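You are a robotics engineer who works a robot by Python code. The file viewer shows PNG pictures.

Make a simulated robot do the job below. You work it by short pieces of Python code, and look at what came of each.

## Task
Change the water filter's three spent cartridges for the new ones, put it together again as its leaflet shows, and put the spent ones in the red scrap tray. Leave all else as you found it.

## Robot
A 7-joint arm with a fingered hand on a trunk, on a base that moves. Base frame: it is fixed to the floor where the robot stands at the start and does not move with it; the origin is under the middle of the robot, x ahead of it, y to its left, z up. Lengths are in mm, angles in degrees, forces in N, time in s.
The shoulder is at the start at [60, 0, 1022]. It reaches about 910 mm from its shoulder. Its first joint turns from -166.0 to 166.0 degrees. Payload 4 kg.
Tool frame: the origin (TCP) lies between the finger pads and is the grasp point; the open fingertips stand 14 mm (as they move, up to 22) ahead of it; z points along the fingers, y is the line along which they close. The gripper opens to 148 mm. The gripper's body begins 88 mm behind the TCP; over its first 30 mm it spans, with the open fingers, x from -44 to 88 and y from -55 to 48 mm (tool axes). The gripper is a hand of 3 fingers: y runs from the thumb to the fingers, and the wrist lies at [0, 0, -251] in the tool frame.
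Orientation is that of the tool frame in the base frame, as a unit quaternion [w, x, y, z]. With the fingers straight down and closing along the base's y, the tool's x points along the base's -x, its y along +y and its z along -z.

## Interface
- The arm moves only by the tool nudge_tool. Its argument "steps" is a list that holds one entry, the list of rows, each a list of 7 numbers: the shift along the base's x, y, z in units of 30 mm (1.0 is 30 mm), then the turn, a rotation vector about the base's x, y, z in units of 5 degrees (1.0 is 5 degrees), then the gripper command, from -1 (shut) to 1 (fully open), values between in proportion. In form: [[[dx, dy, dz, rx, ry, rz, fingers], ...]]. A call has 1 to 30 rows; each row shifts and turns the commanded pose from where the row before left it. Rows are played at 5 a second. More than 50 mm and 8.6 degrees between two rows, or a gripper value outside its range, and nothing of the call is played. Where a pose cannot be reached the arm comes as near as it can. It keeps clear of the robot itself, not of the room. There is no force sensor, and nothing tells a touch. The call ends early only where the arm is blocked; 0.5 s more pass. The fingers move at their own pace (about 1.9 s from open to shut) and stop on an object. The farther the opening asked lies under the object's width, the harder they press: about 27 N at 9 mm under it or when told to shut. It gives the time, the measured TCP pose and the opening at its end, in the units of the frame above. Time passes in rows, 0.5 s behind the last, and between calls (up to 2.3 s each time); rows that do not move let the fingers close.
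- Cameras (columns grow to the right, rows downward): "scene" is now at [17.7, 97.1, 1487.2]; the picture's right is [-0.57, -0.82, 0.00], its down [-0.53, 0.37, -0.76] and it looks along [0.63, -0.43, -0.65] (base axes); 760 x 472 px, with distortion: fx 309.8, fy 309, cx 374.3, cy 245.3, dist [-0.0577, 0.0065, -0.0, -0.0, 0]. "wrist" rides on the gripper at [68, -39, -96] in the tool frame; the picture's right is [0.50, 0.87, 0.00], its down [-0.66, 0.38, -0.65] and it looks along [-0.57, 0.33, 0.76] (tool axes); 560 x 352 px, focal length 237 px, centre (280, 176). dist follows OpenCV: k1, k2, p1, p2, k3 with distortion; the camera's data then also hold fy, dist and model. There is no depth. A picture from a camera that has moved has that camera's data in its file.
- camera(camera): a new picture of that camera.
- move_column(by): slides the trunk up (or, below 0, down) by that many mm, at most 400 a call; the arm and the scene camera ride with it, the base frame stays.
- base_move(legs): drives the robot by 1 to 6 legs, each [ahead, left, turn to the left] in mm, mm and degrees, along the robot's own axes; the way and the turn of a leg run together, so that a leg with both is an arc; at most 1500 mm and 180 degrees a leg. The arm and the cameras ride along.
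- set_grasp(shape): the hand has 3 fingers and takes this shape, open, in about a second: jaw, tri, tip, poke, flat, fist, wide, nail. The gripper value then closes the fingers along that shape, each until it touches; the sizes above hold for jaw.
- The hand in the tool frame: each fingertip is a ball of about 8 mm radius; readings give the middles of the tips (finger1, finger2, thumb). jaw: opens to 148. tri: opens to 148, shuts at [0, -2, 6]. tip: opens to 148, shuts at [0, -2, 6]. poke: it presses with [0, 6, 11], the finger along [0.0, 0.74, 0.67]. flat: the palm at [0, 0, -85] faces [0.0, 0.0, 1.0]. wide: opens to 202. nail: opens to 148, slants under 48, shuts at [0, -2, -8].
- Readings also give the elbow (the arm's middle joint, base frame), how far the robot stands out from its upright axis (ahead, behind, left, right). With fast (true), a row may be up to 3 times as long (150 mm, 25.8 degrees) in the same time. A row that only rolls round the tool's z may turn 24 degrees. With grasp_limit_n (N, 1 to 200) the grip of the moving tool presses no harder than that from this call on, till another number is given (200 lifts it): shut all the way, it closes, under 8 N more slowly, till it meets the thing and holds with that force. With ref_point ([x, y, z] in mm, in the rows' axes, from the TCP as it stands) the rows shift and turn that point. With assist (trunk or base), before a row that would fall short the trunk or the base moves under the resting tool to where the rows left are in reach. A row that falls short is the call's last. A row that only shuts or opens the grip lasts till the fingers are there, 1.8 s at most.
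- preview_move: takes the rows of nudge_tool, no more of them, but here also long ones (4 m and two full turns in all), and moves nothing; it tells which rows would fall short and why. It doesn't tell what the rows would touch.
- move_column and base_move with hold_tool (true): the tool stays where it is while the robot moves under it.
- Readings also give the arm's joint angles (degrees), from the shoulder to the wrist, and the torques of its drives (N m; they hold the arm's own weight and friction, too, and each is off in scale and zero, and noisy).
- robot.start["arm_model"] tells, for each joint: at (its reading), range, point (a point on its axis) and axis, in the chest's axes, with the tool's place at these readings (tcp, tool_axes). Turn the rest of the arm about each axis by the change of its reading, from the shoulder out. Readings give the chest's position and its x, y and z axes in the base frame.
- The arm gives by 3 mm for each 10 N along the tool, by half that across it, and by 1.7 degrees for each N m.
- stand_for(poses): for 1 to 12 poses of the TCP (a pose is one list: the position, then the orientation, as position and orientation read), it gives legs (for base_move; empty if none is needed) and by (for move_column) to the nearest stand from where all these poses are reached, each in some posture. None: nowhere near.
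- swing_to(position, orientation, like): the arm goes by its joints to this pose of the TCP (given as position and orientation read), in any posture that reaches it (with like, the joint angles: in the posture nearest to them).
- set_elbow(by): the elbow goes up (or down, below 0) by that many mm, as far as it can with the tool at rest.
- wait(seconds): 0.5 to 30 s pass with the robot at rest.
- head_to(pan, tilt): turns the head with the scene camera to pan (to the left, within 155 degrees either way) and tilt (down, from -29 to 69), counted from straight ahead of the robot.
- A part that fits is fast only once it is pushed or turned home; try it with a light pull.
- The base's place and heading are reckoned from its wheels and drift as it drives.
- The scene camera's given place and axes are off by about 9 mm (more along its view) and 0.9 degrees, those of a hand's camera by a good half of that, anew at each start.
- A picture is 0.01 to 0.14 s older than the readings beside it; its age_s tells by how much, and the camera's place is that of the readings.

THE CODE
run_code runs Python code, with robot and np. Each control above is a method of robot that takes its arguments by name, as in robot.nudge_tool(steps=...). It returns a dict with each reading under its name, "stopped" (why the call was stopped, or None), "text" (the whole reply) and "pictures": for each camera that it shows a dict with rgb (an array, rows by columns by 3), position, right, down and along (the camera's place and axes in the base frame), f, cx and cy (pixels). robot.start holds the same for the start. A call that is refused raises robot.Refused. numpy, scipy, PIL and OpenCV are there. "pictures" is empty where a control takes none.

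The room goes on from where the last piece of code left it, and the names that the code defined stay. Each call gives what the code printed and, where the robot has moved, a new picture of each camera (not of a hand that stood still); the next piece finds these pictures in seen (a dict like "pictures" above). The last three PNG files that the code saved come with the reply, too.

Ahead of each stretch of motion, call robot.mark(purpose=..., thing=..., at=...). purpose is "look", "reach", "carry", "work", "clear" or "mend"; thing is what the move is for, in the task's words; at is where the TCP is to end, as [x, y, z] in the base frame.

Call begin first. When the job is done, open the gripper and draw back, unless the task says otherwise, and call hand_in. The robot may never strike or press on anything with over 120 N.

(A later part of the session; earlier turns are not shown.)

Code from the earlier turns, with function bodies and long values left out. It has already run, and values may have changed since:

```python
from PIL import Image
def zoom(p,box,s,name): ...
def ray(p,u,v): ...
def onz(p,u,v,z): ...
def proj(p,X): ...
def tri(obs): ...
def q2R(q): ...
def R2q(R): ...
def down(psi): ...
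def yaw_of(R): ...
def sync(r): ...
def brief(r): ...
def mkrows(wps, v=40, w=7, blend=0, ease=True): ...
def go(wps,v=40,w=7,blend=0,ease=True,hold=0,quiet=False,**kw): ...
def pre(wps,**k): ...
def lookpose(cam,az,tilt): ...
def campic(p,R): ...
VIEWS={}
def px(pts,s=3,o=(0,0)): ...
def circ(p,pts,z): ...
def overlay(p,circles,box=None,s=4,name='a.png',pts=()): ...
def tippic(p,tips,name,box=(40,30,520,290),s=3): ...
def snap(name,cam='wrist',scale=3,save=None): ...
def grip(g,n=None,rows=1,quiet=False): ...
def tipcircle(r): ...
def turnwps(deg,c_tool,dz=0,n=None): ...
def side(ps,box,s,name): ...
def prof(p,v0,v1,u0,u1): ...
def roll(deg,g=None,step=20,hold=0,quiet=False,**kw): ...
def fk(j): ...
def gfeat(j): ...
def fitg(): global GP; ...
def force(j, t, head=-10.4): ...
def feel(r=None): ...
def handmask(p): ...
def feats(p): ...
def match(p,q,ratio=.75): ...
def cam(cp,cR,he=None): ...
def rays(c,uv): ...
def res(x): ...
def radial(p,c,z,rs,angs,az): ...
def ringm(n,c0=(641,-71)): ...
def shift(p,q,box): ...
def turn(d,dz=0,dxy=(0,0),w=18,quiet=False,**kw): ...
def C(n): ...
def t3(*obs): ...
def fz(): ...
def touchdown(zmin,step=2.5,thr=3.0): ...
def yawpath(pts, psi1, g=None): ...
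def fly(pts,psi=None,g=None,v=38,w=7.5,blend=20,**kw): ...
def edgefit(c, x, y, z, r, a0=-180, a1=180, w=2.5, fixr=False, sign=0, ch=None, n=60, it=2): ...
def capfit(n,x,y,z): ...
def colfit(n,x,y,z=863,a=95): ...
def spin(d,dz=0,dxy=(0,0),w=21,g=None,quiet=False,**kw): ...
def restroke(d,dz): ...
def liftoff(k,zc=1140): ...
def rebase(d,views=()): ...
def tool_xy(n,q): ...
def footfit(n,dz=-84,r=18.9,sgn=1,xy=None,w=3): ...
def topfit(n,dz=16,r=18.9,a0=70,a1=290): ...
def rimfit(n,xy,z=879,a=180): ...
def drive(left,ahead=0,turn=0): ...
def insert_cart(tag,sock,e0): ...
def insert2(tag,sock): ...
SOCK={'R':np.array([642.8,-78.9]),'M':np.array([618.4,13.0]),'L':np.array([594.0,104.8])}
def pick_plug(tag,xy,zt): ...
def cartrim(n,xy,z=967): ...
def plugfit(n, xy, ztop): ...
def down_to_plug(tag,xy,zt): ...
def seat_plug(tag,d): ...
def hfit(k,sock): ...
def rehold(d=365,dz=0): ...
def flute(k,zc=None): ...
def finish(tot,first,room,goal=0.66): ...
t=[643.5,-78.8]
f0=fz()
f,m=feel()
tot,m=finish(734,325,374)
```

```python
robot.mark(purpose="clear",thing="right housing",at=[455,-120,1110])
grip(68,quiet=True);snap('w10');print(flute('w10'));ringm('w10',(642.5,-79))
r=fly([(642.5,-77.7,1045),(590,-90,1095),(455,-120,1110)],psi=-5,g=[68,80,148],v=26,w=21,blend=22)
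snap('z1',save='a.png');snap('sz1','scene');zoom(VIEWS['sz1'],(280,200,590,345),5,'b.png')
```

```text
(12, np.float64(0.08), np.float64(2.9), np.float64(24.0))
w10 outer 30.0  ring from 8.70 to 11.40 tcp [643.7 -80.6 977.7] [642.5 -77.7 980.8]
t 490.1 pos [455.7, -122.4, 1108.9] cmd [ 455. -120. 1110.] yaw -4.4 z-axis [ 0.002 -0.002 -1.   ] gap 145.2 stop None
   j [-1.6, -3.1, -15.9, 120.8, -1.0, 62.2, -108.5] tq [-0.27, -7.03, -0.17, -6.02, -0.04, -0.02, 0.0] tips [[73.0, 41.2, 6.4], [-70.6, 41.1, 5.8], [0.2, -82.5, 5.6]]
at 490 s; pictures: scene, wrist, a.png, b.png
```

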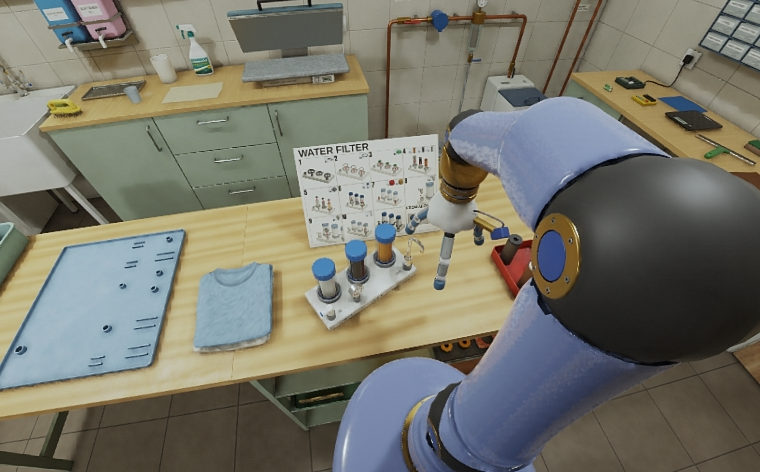

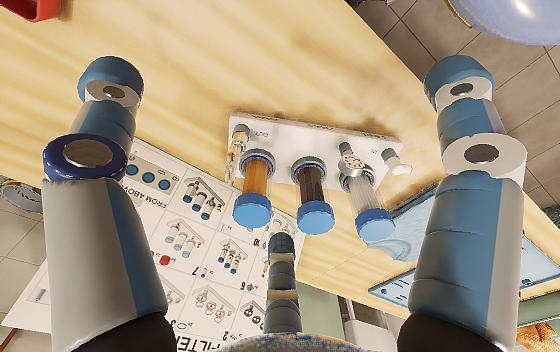

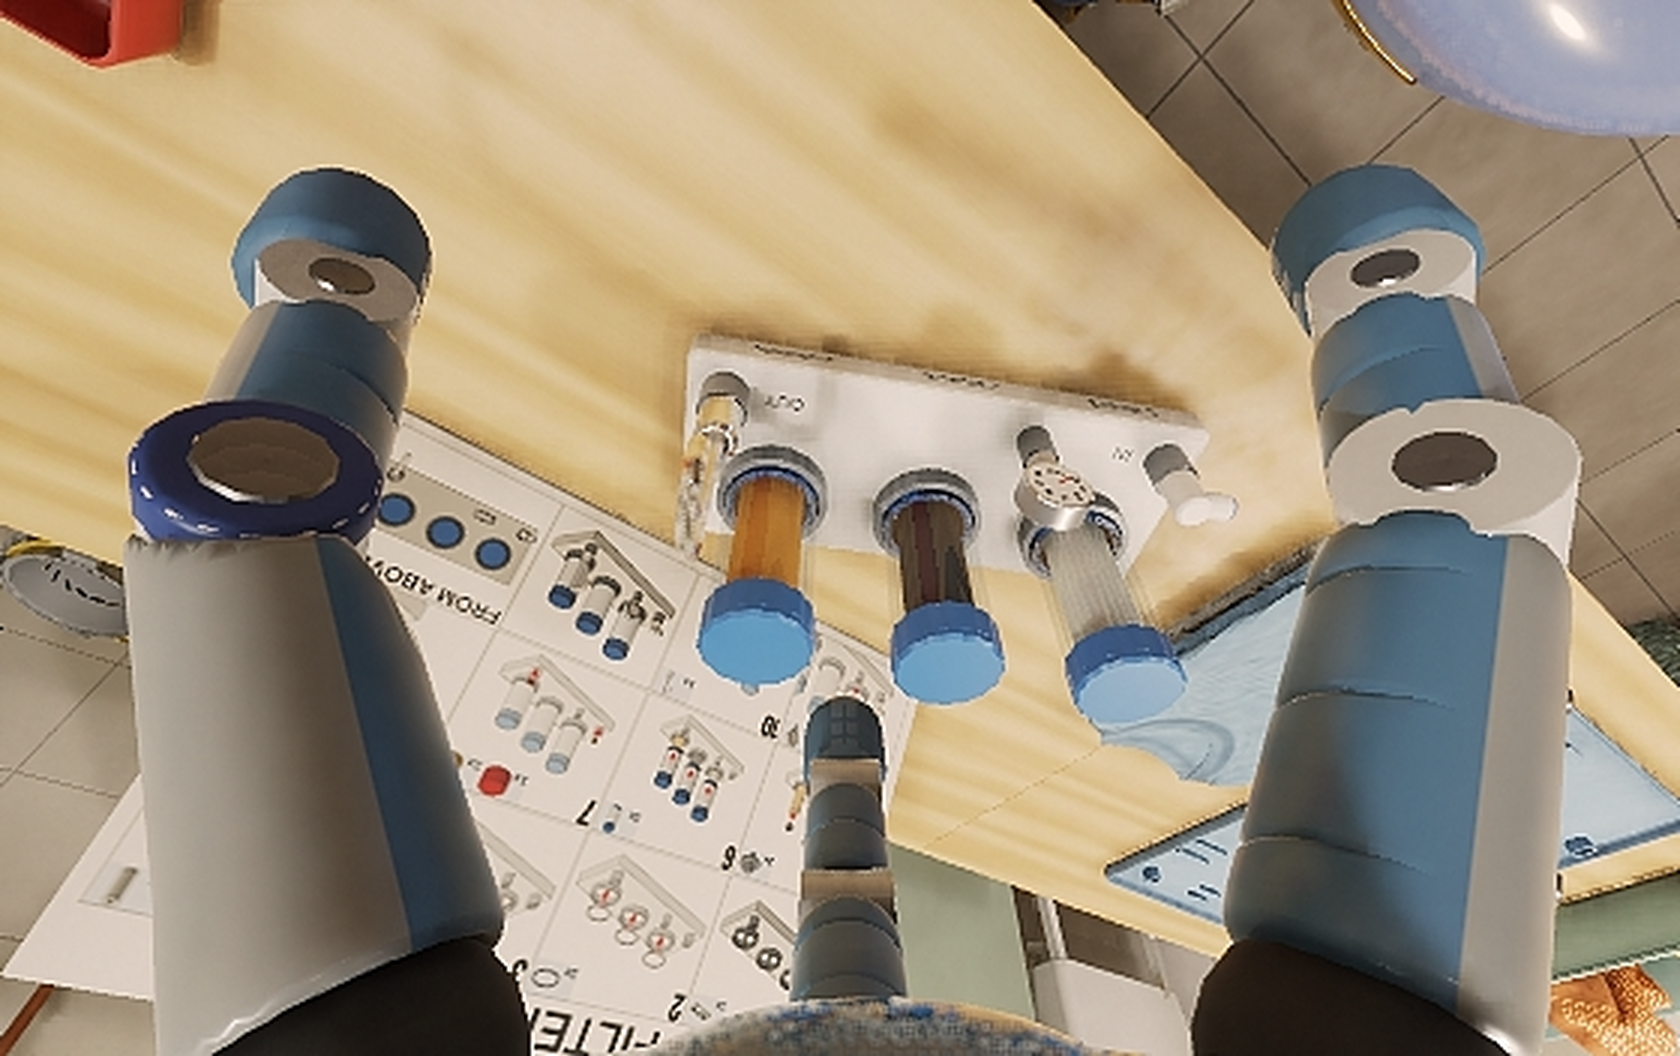

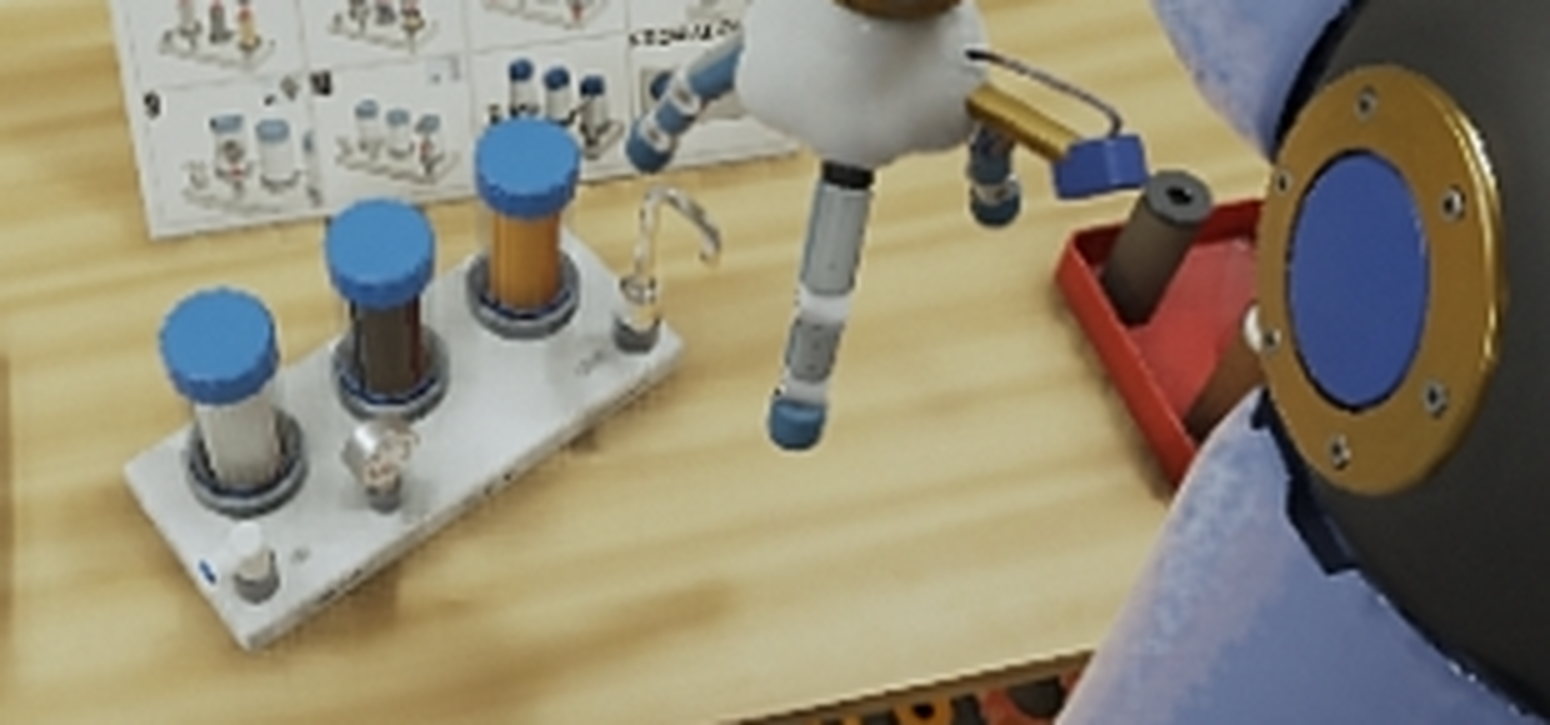

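```python
c=C('z1')
for k,xy in SOCK.items():
    col,e=edgefit(c,*xy,879.5,34,-80,80,w=4,ch=[1,1,1])
    best=[]
    for z in np.arange(982,996,1.):
        q,e2=edgefit(c,*xy,z,27,80,280,w=4,ch=[1,0,-1],fixr=True);best.append((round(float(np.linalg.norm(q[:2]-np.array(xy))),1),z,q[:2]))
    print(k,'collar',col,e,'cap',min(best,key=lambda b:b[0]))
st=robot.start['pictures']['scene']['rgb']
Image.fromarray(st).resize((1520,944),Image.LANCZOS).save('a.png')
side([VIEWS['a4'],VIEWS['w10']],(190,10,380,235),4,'b.png')
Image.fromarray(VIEWS['z1']['rgb'][::-1,::-1]).crop((140,100,350,250)).resize((1470,1050),Image.LANCZOS).save('c.png')
```

```text
R collar [638.19 -83.89 879.5   28.87] 1.55 cap (1.6, np.float64(989.0), array([642.77, -77.3 ]))
M collar [615.27   6.66 879.5   29.37] 1.61 cap (1.7, np.float64(990.0), array([617.5 ,  14.49]))
L collar [592.84  97.09 879.5   29.44] 0.87 cap (1.1, np.float64(983.0), array([593.25, 105.61]))
at 490 s; pictures: a.png, b.png, c.png
```

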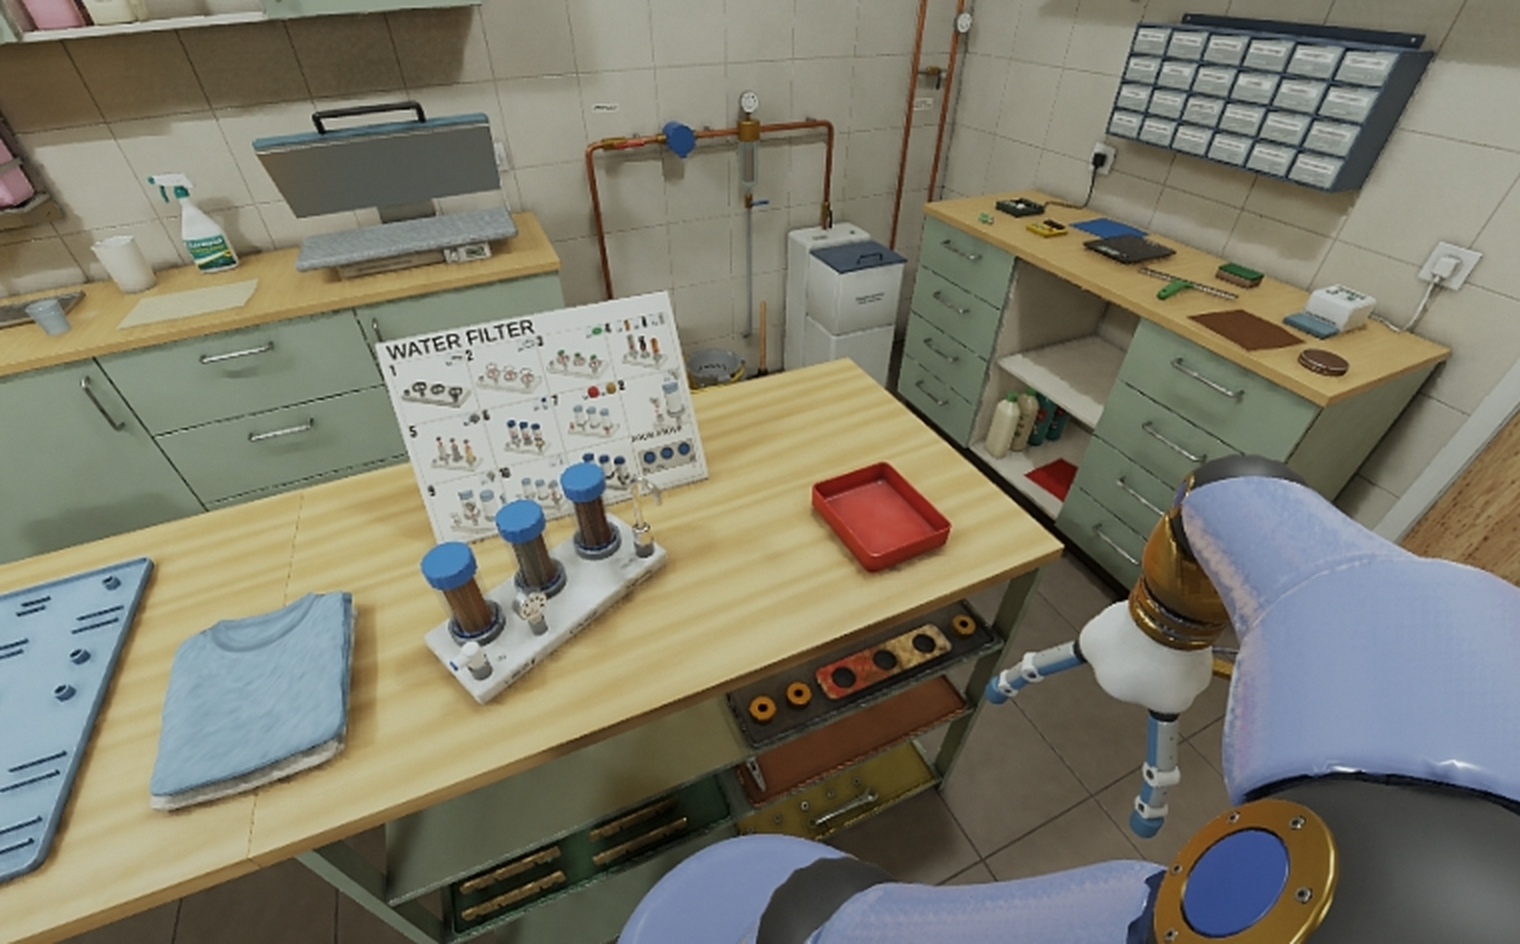

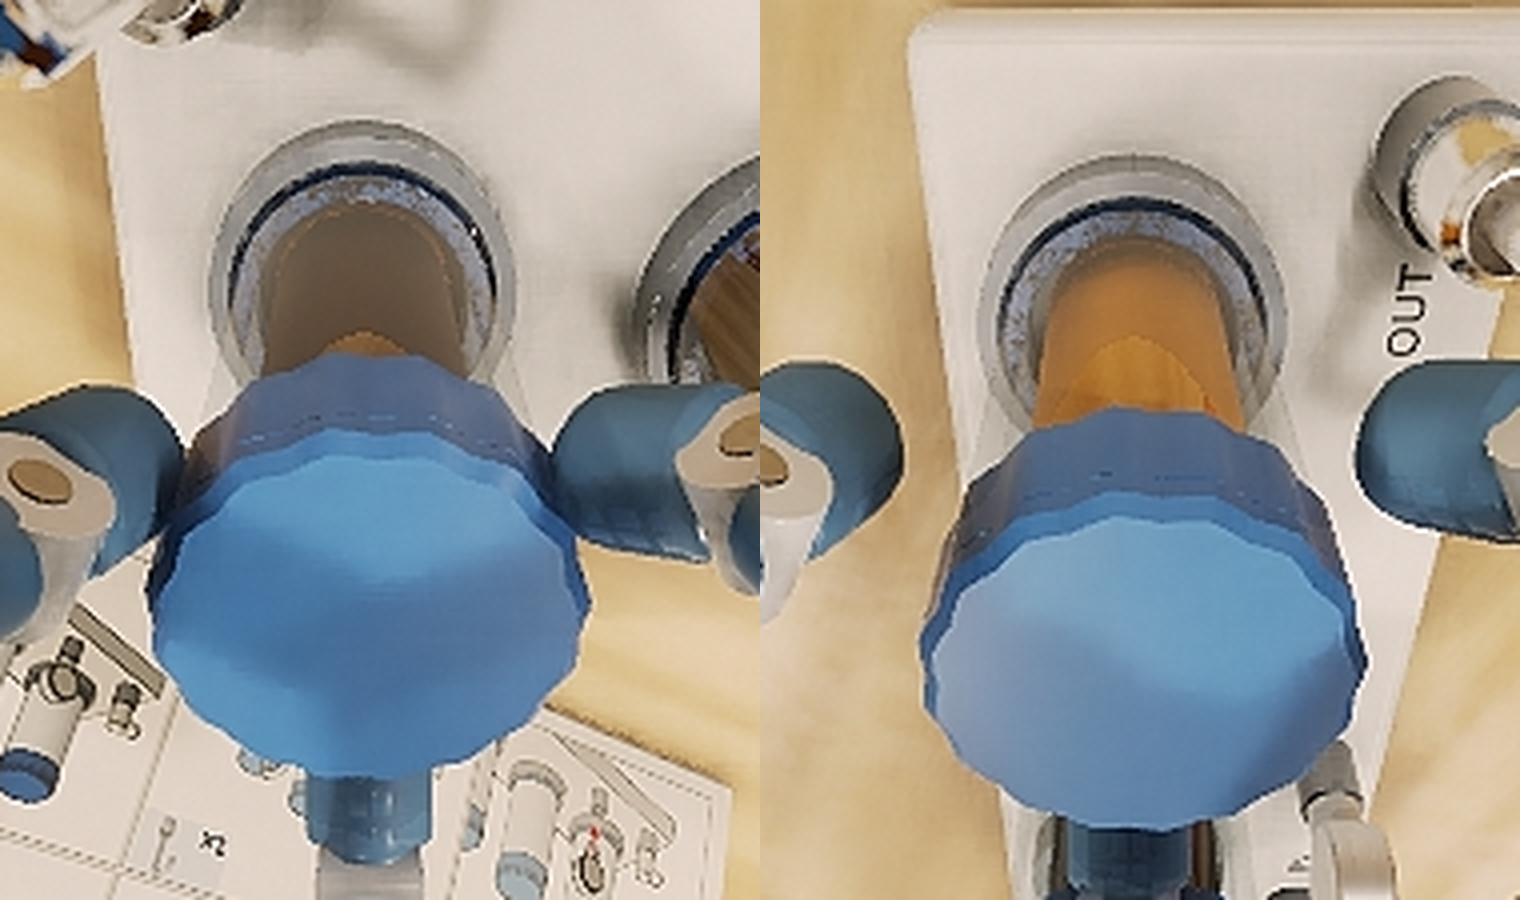

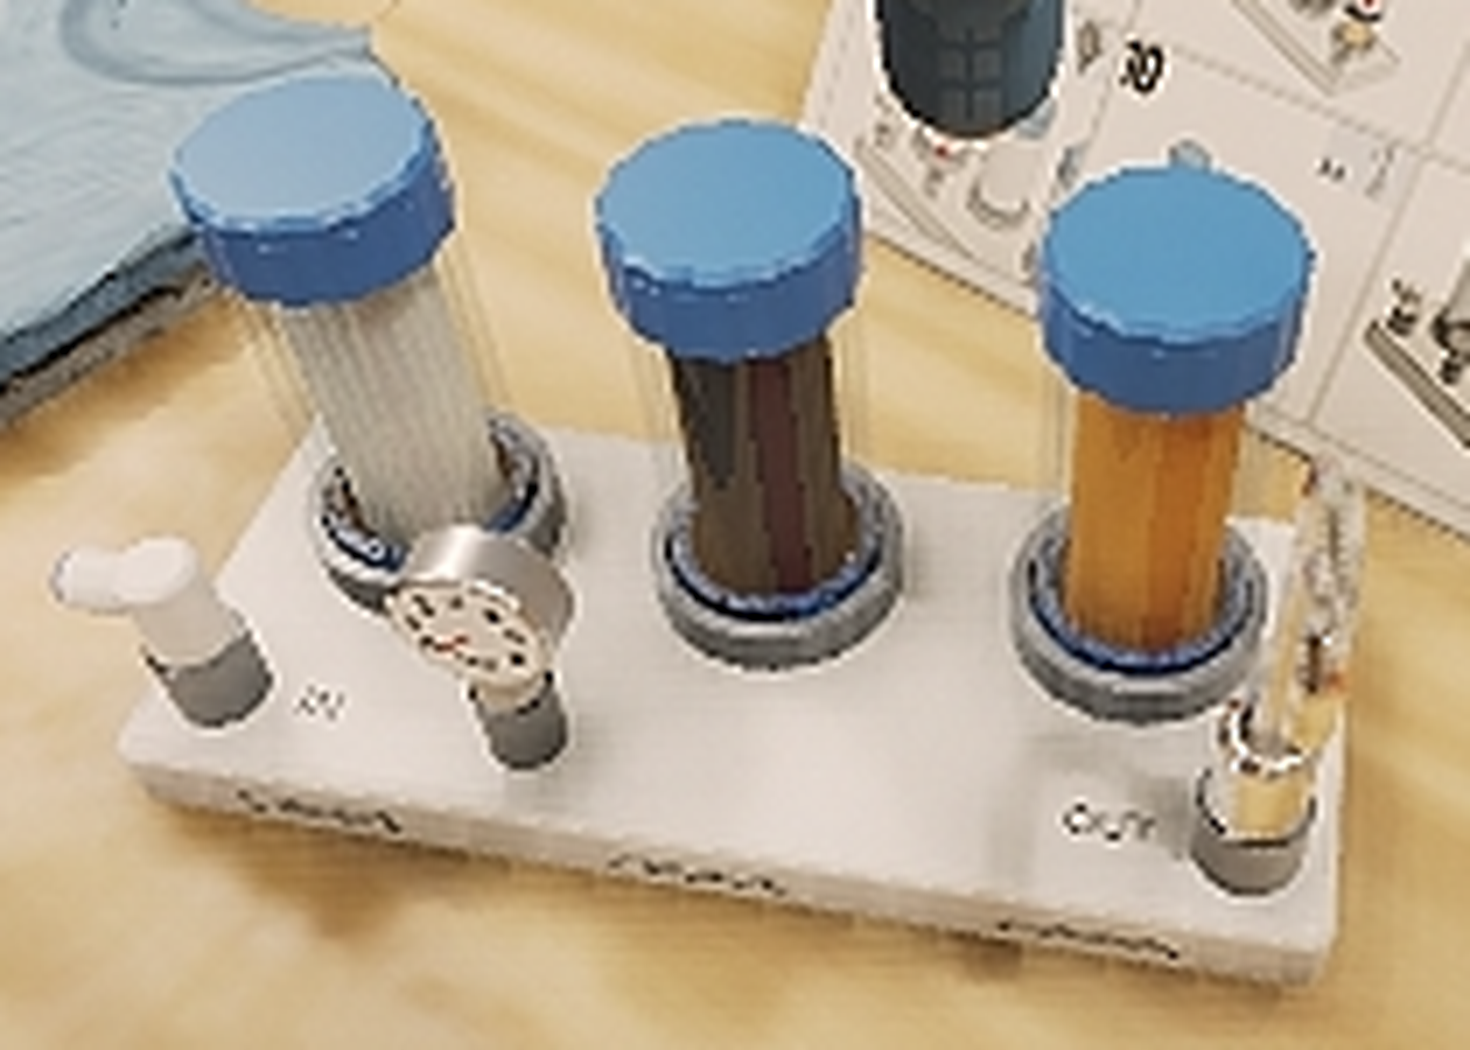

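Request:
hand_in()

```text
Handed in.
```

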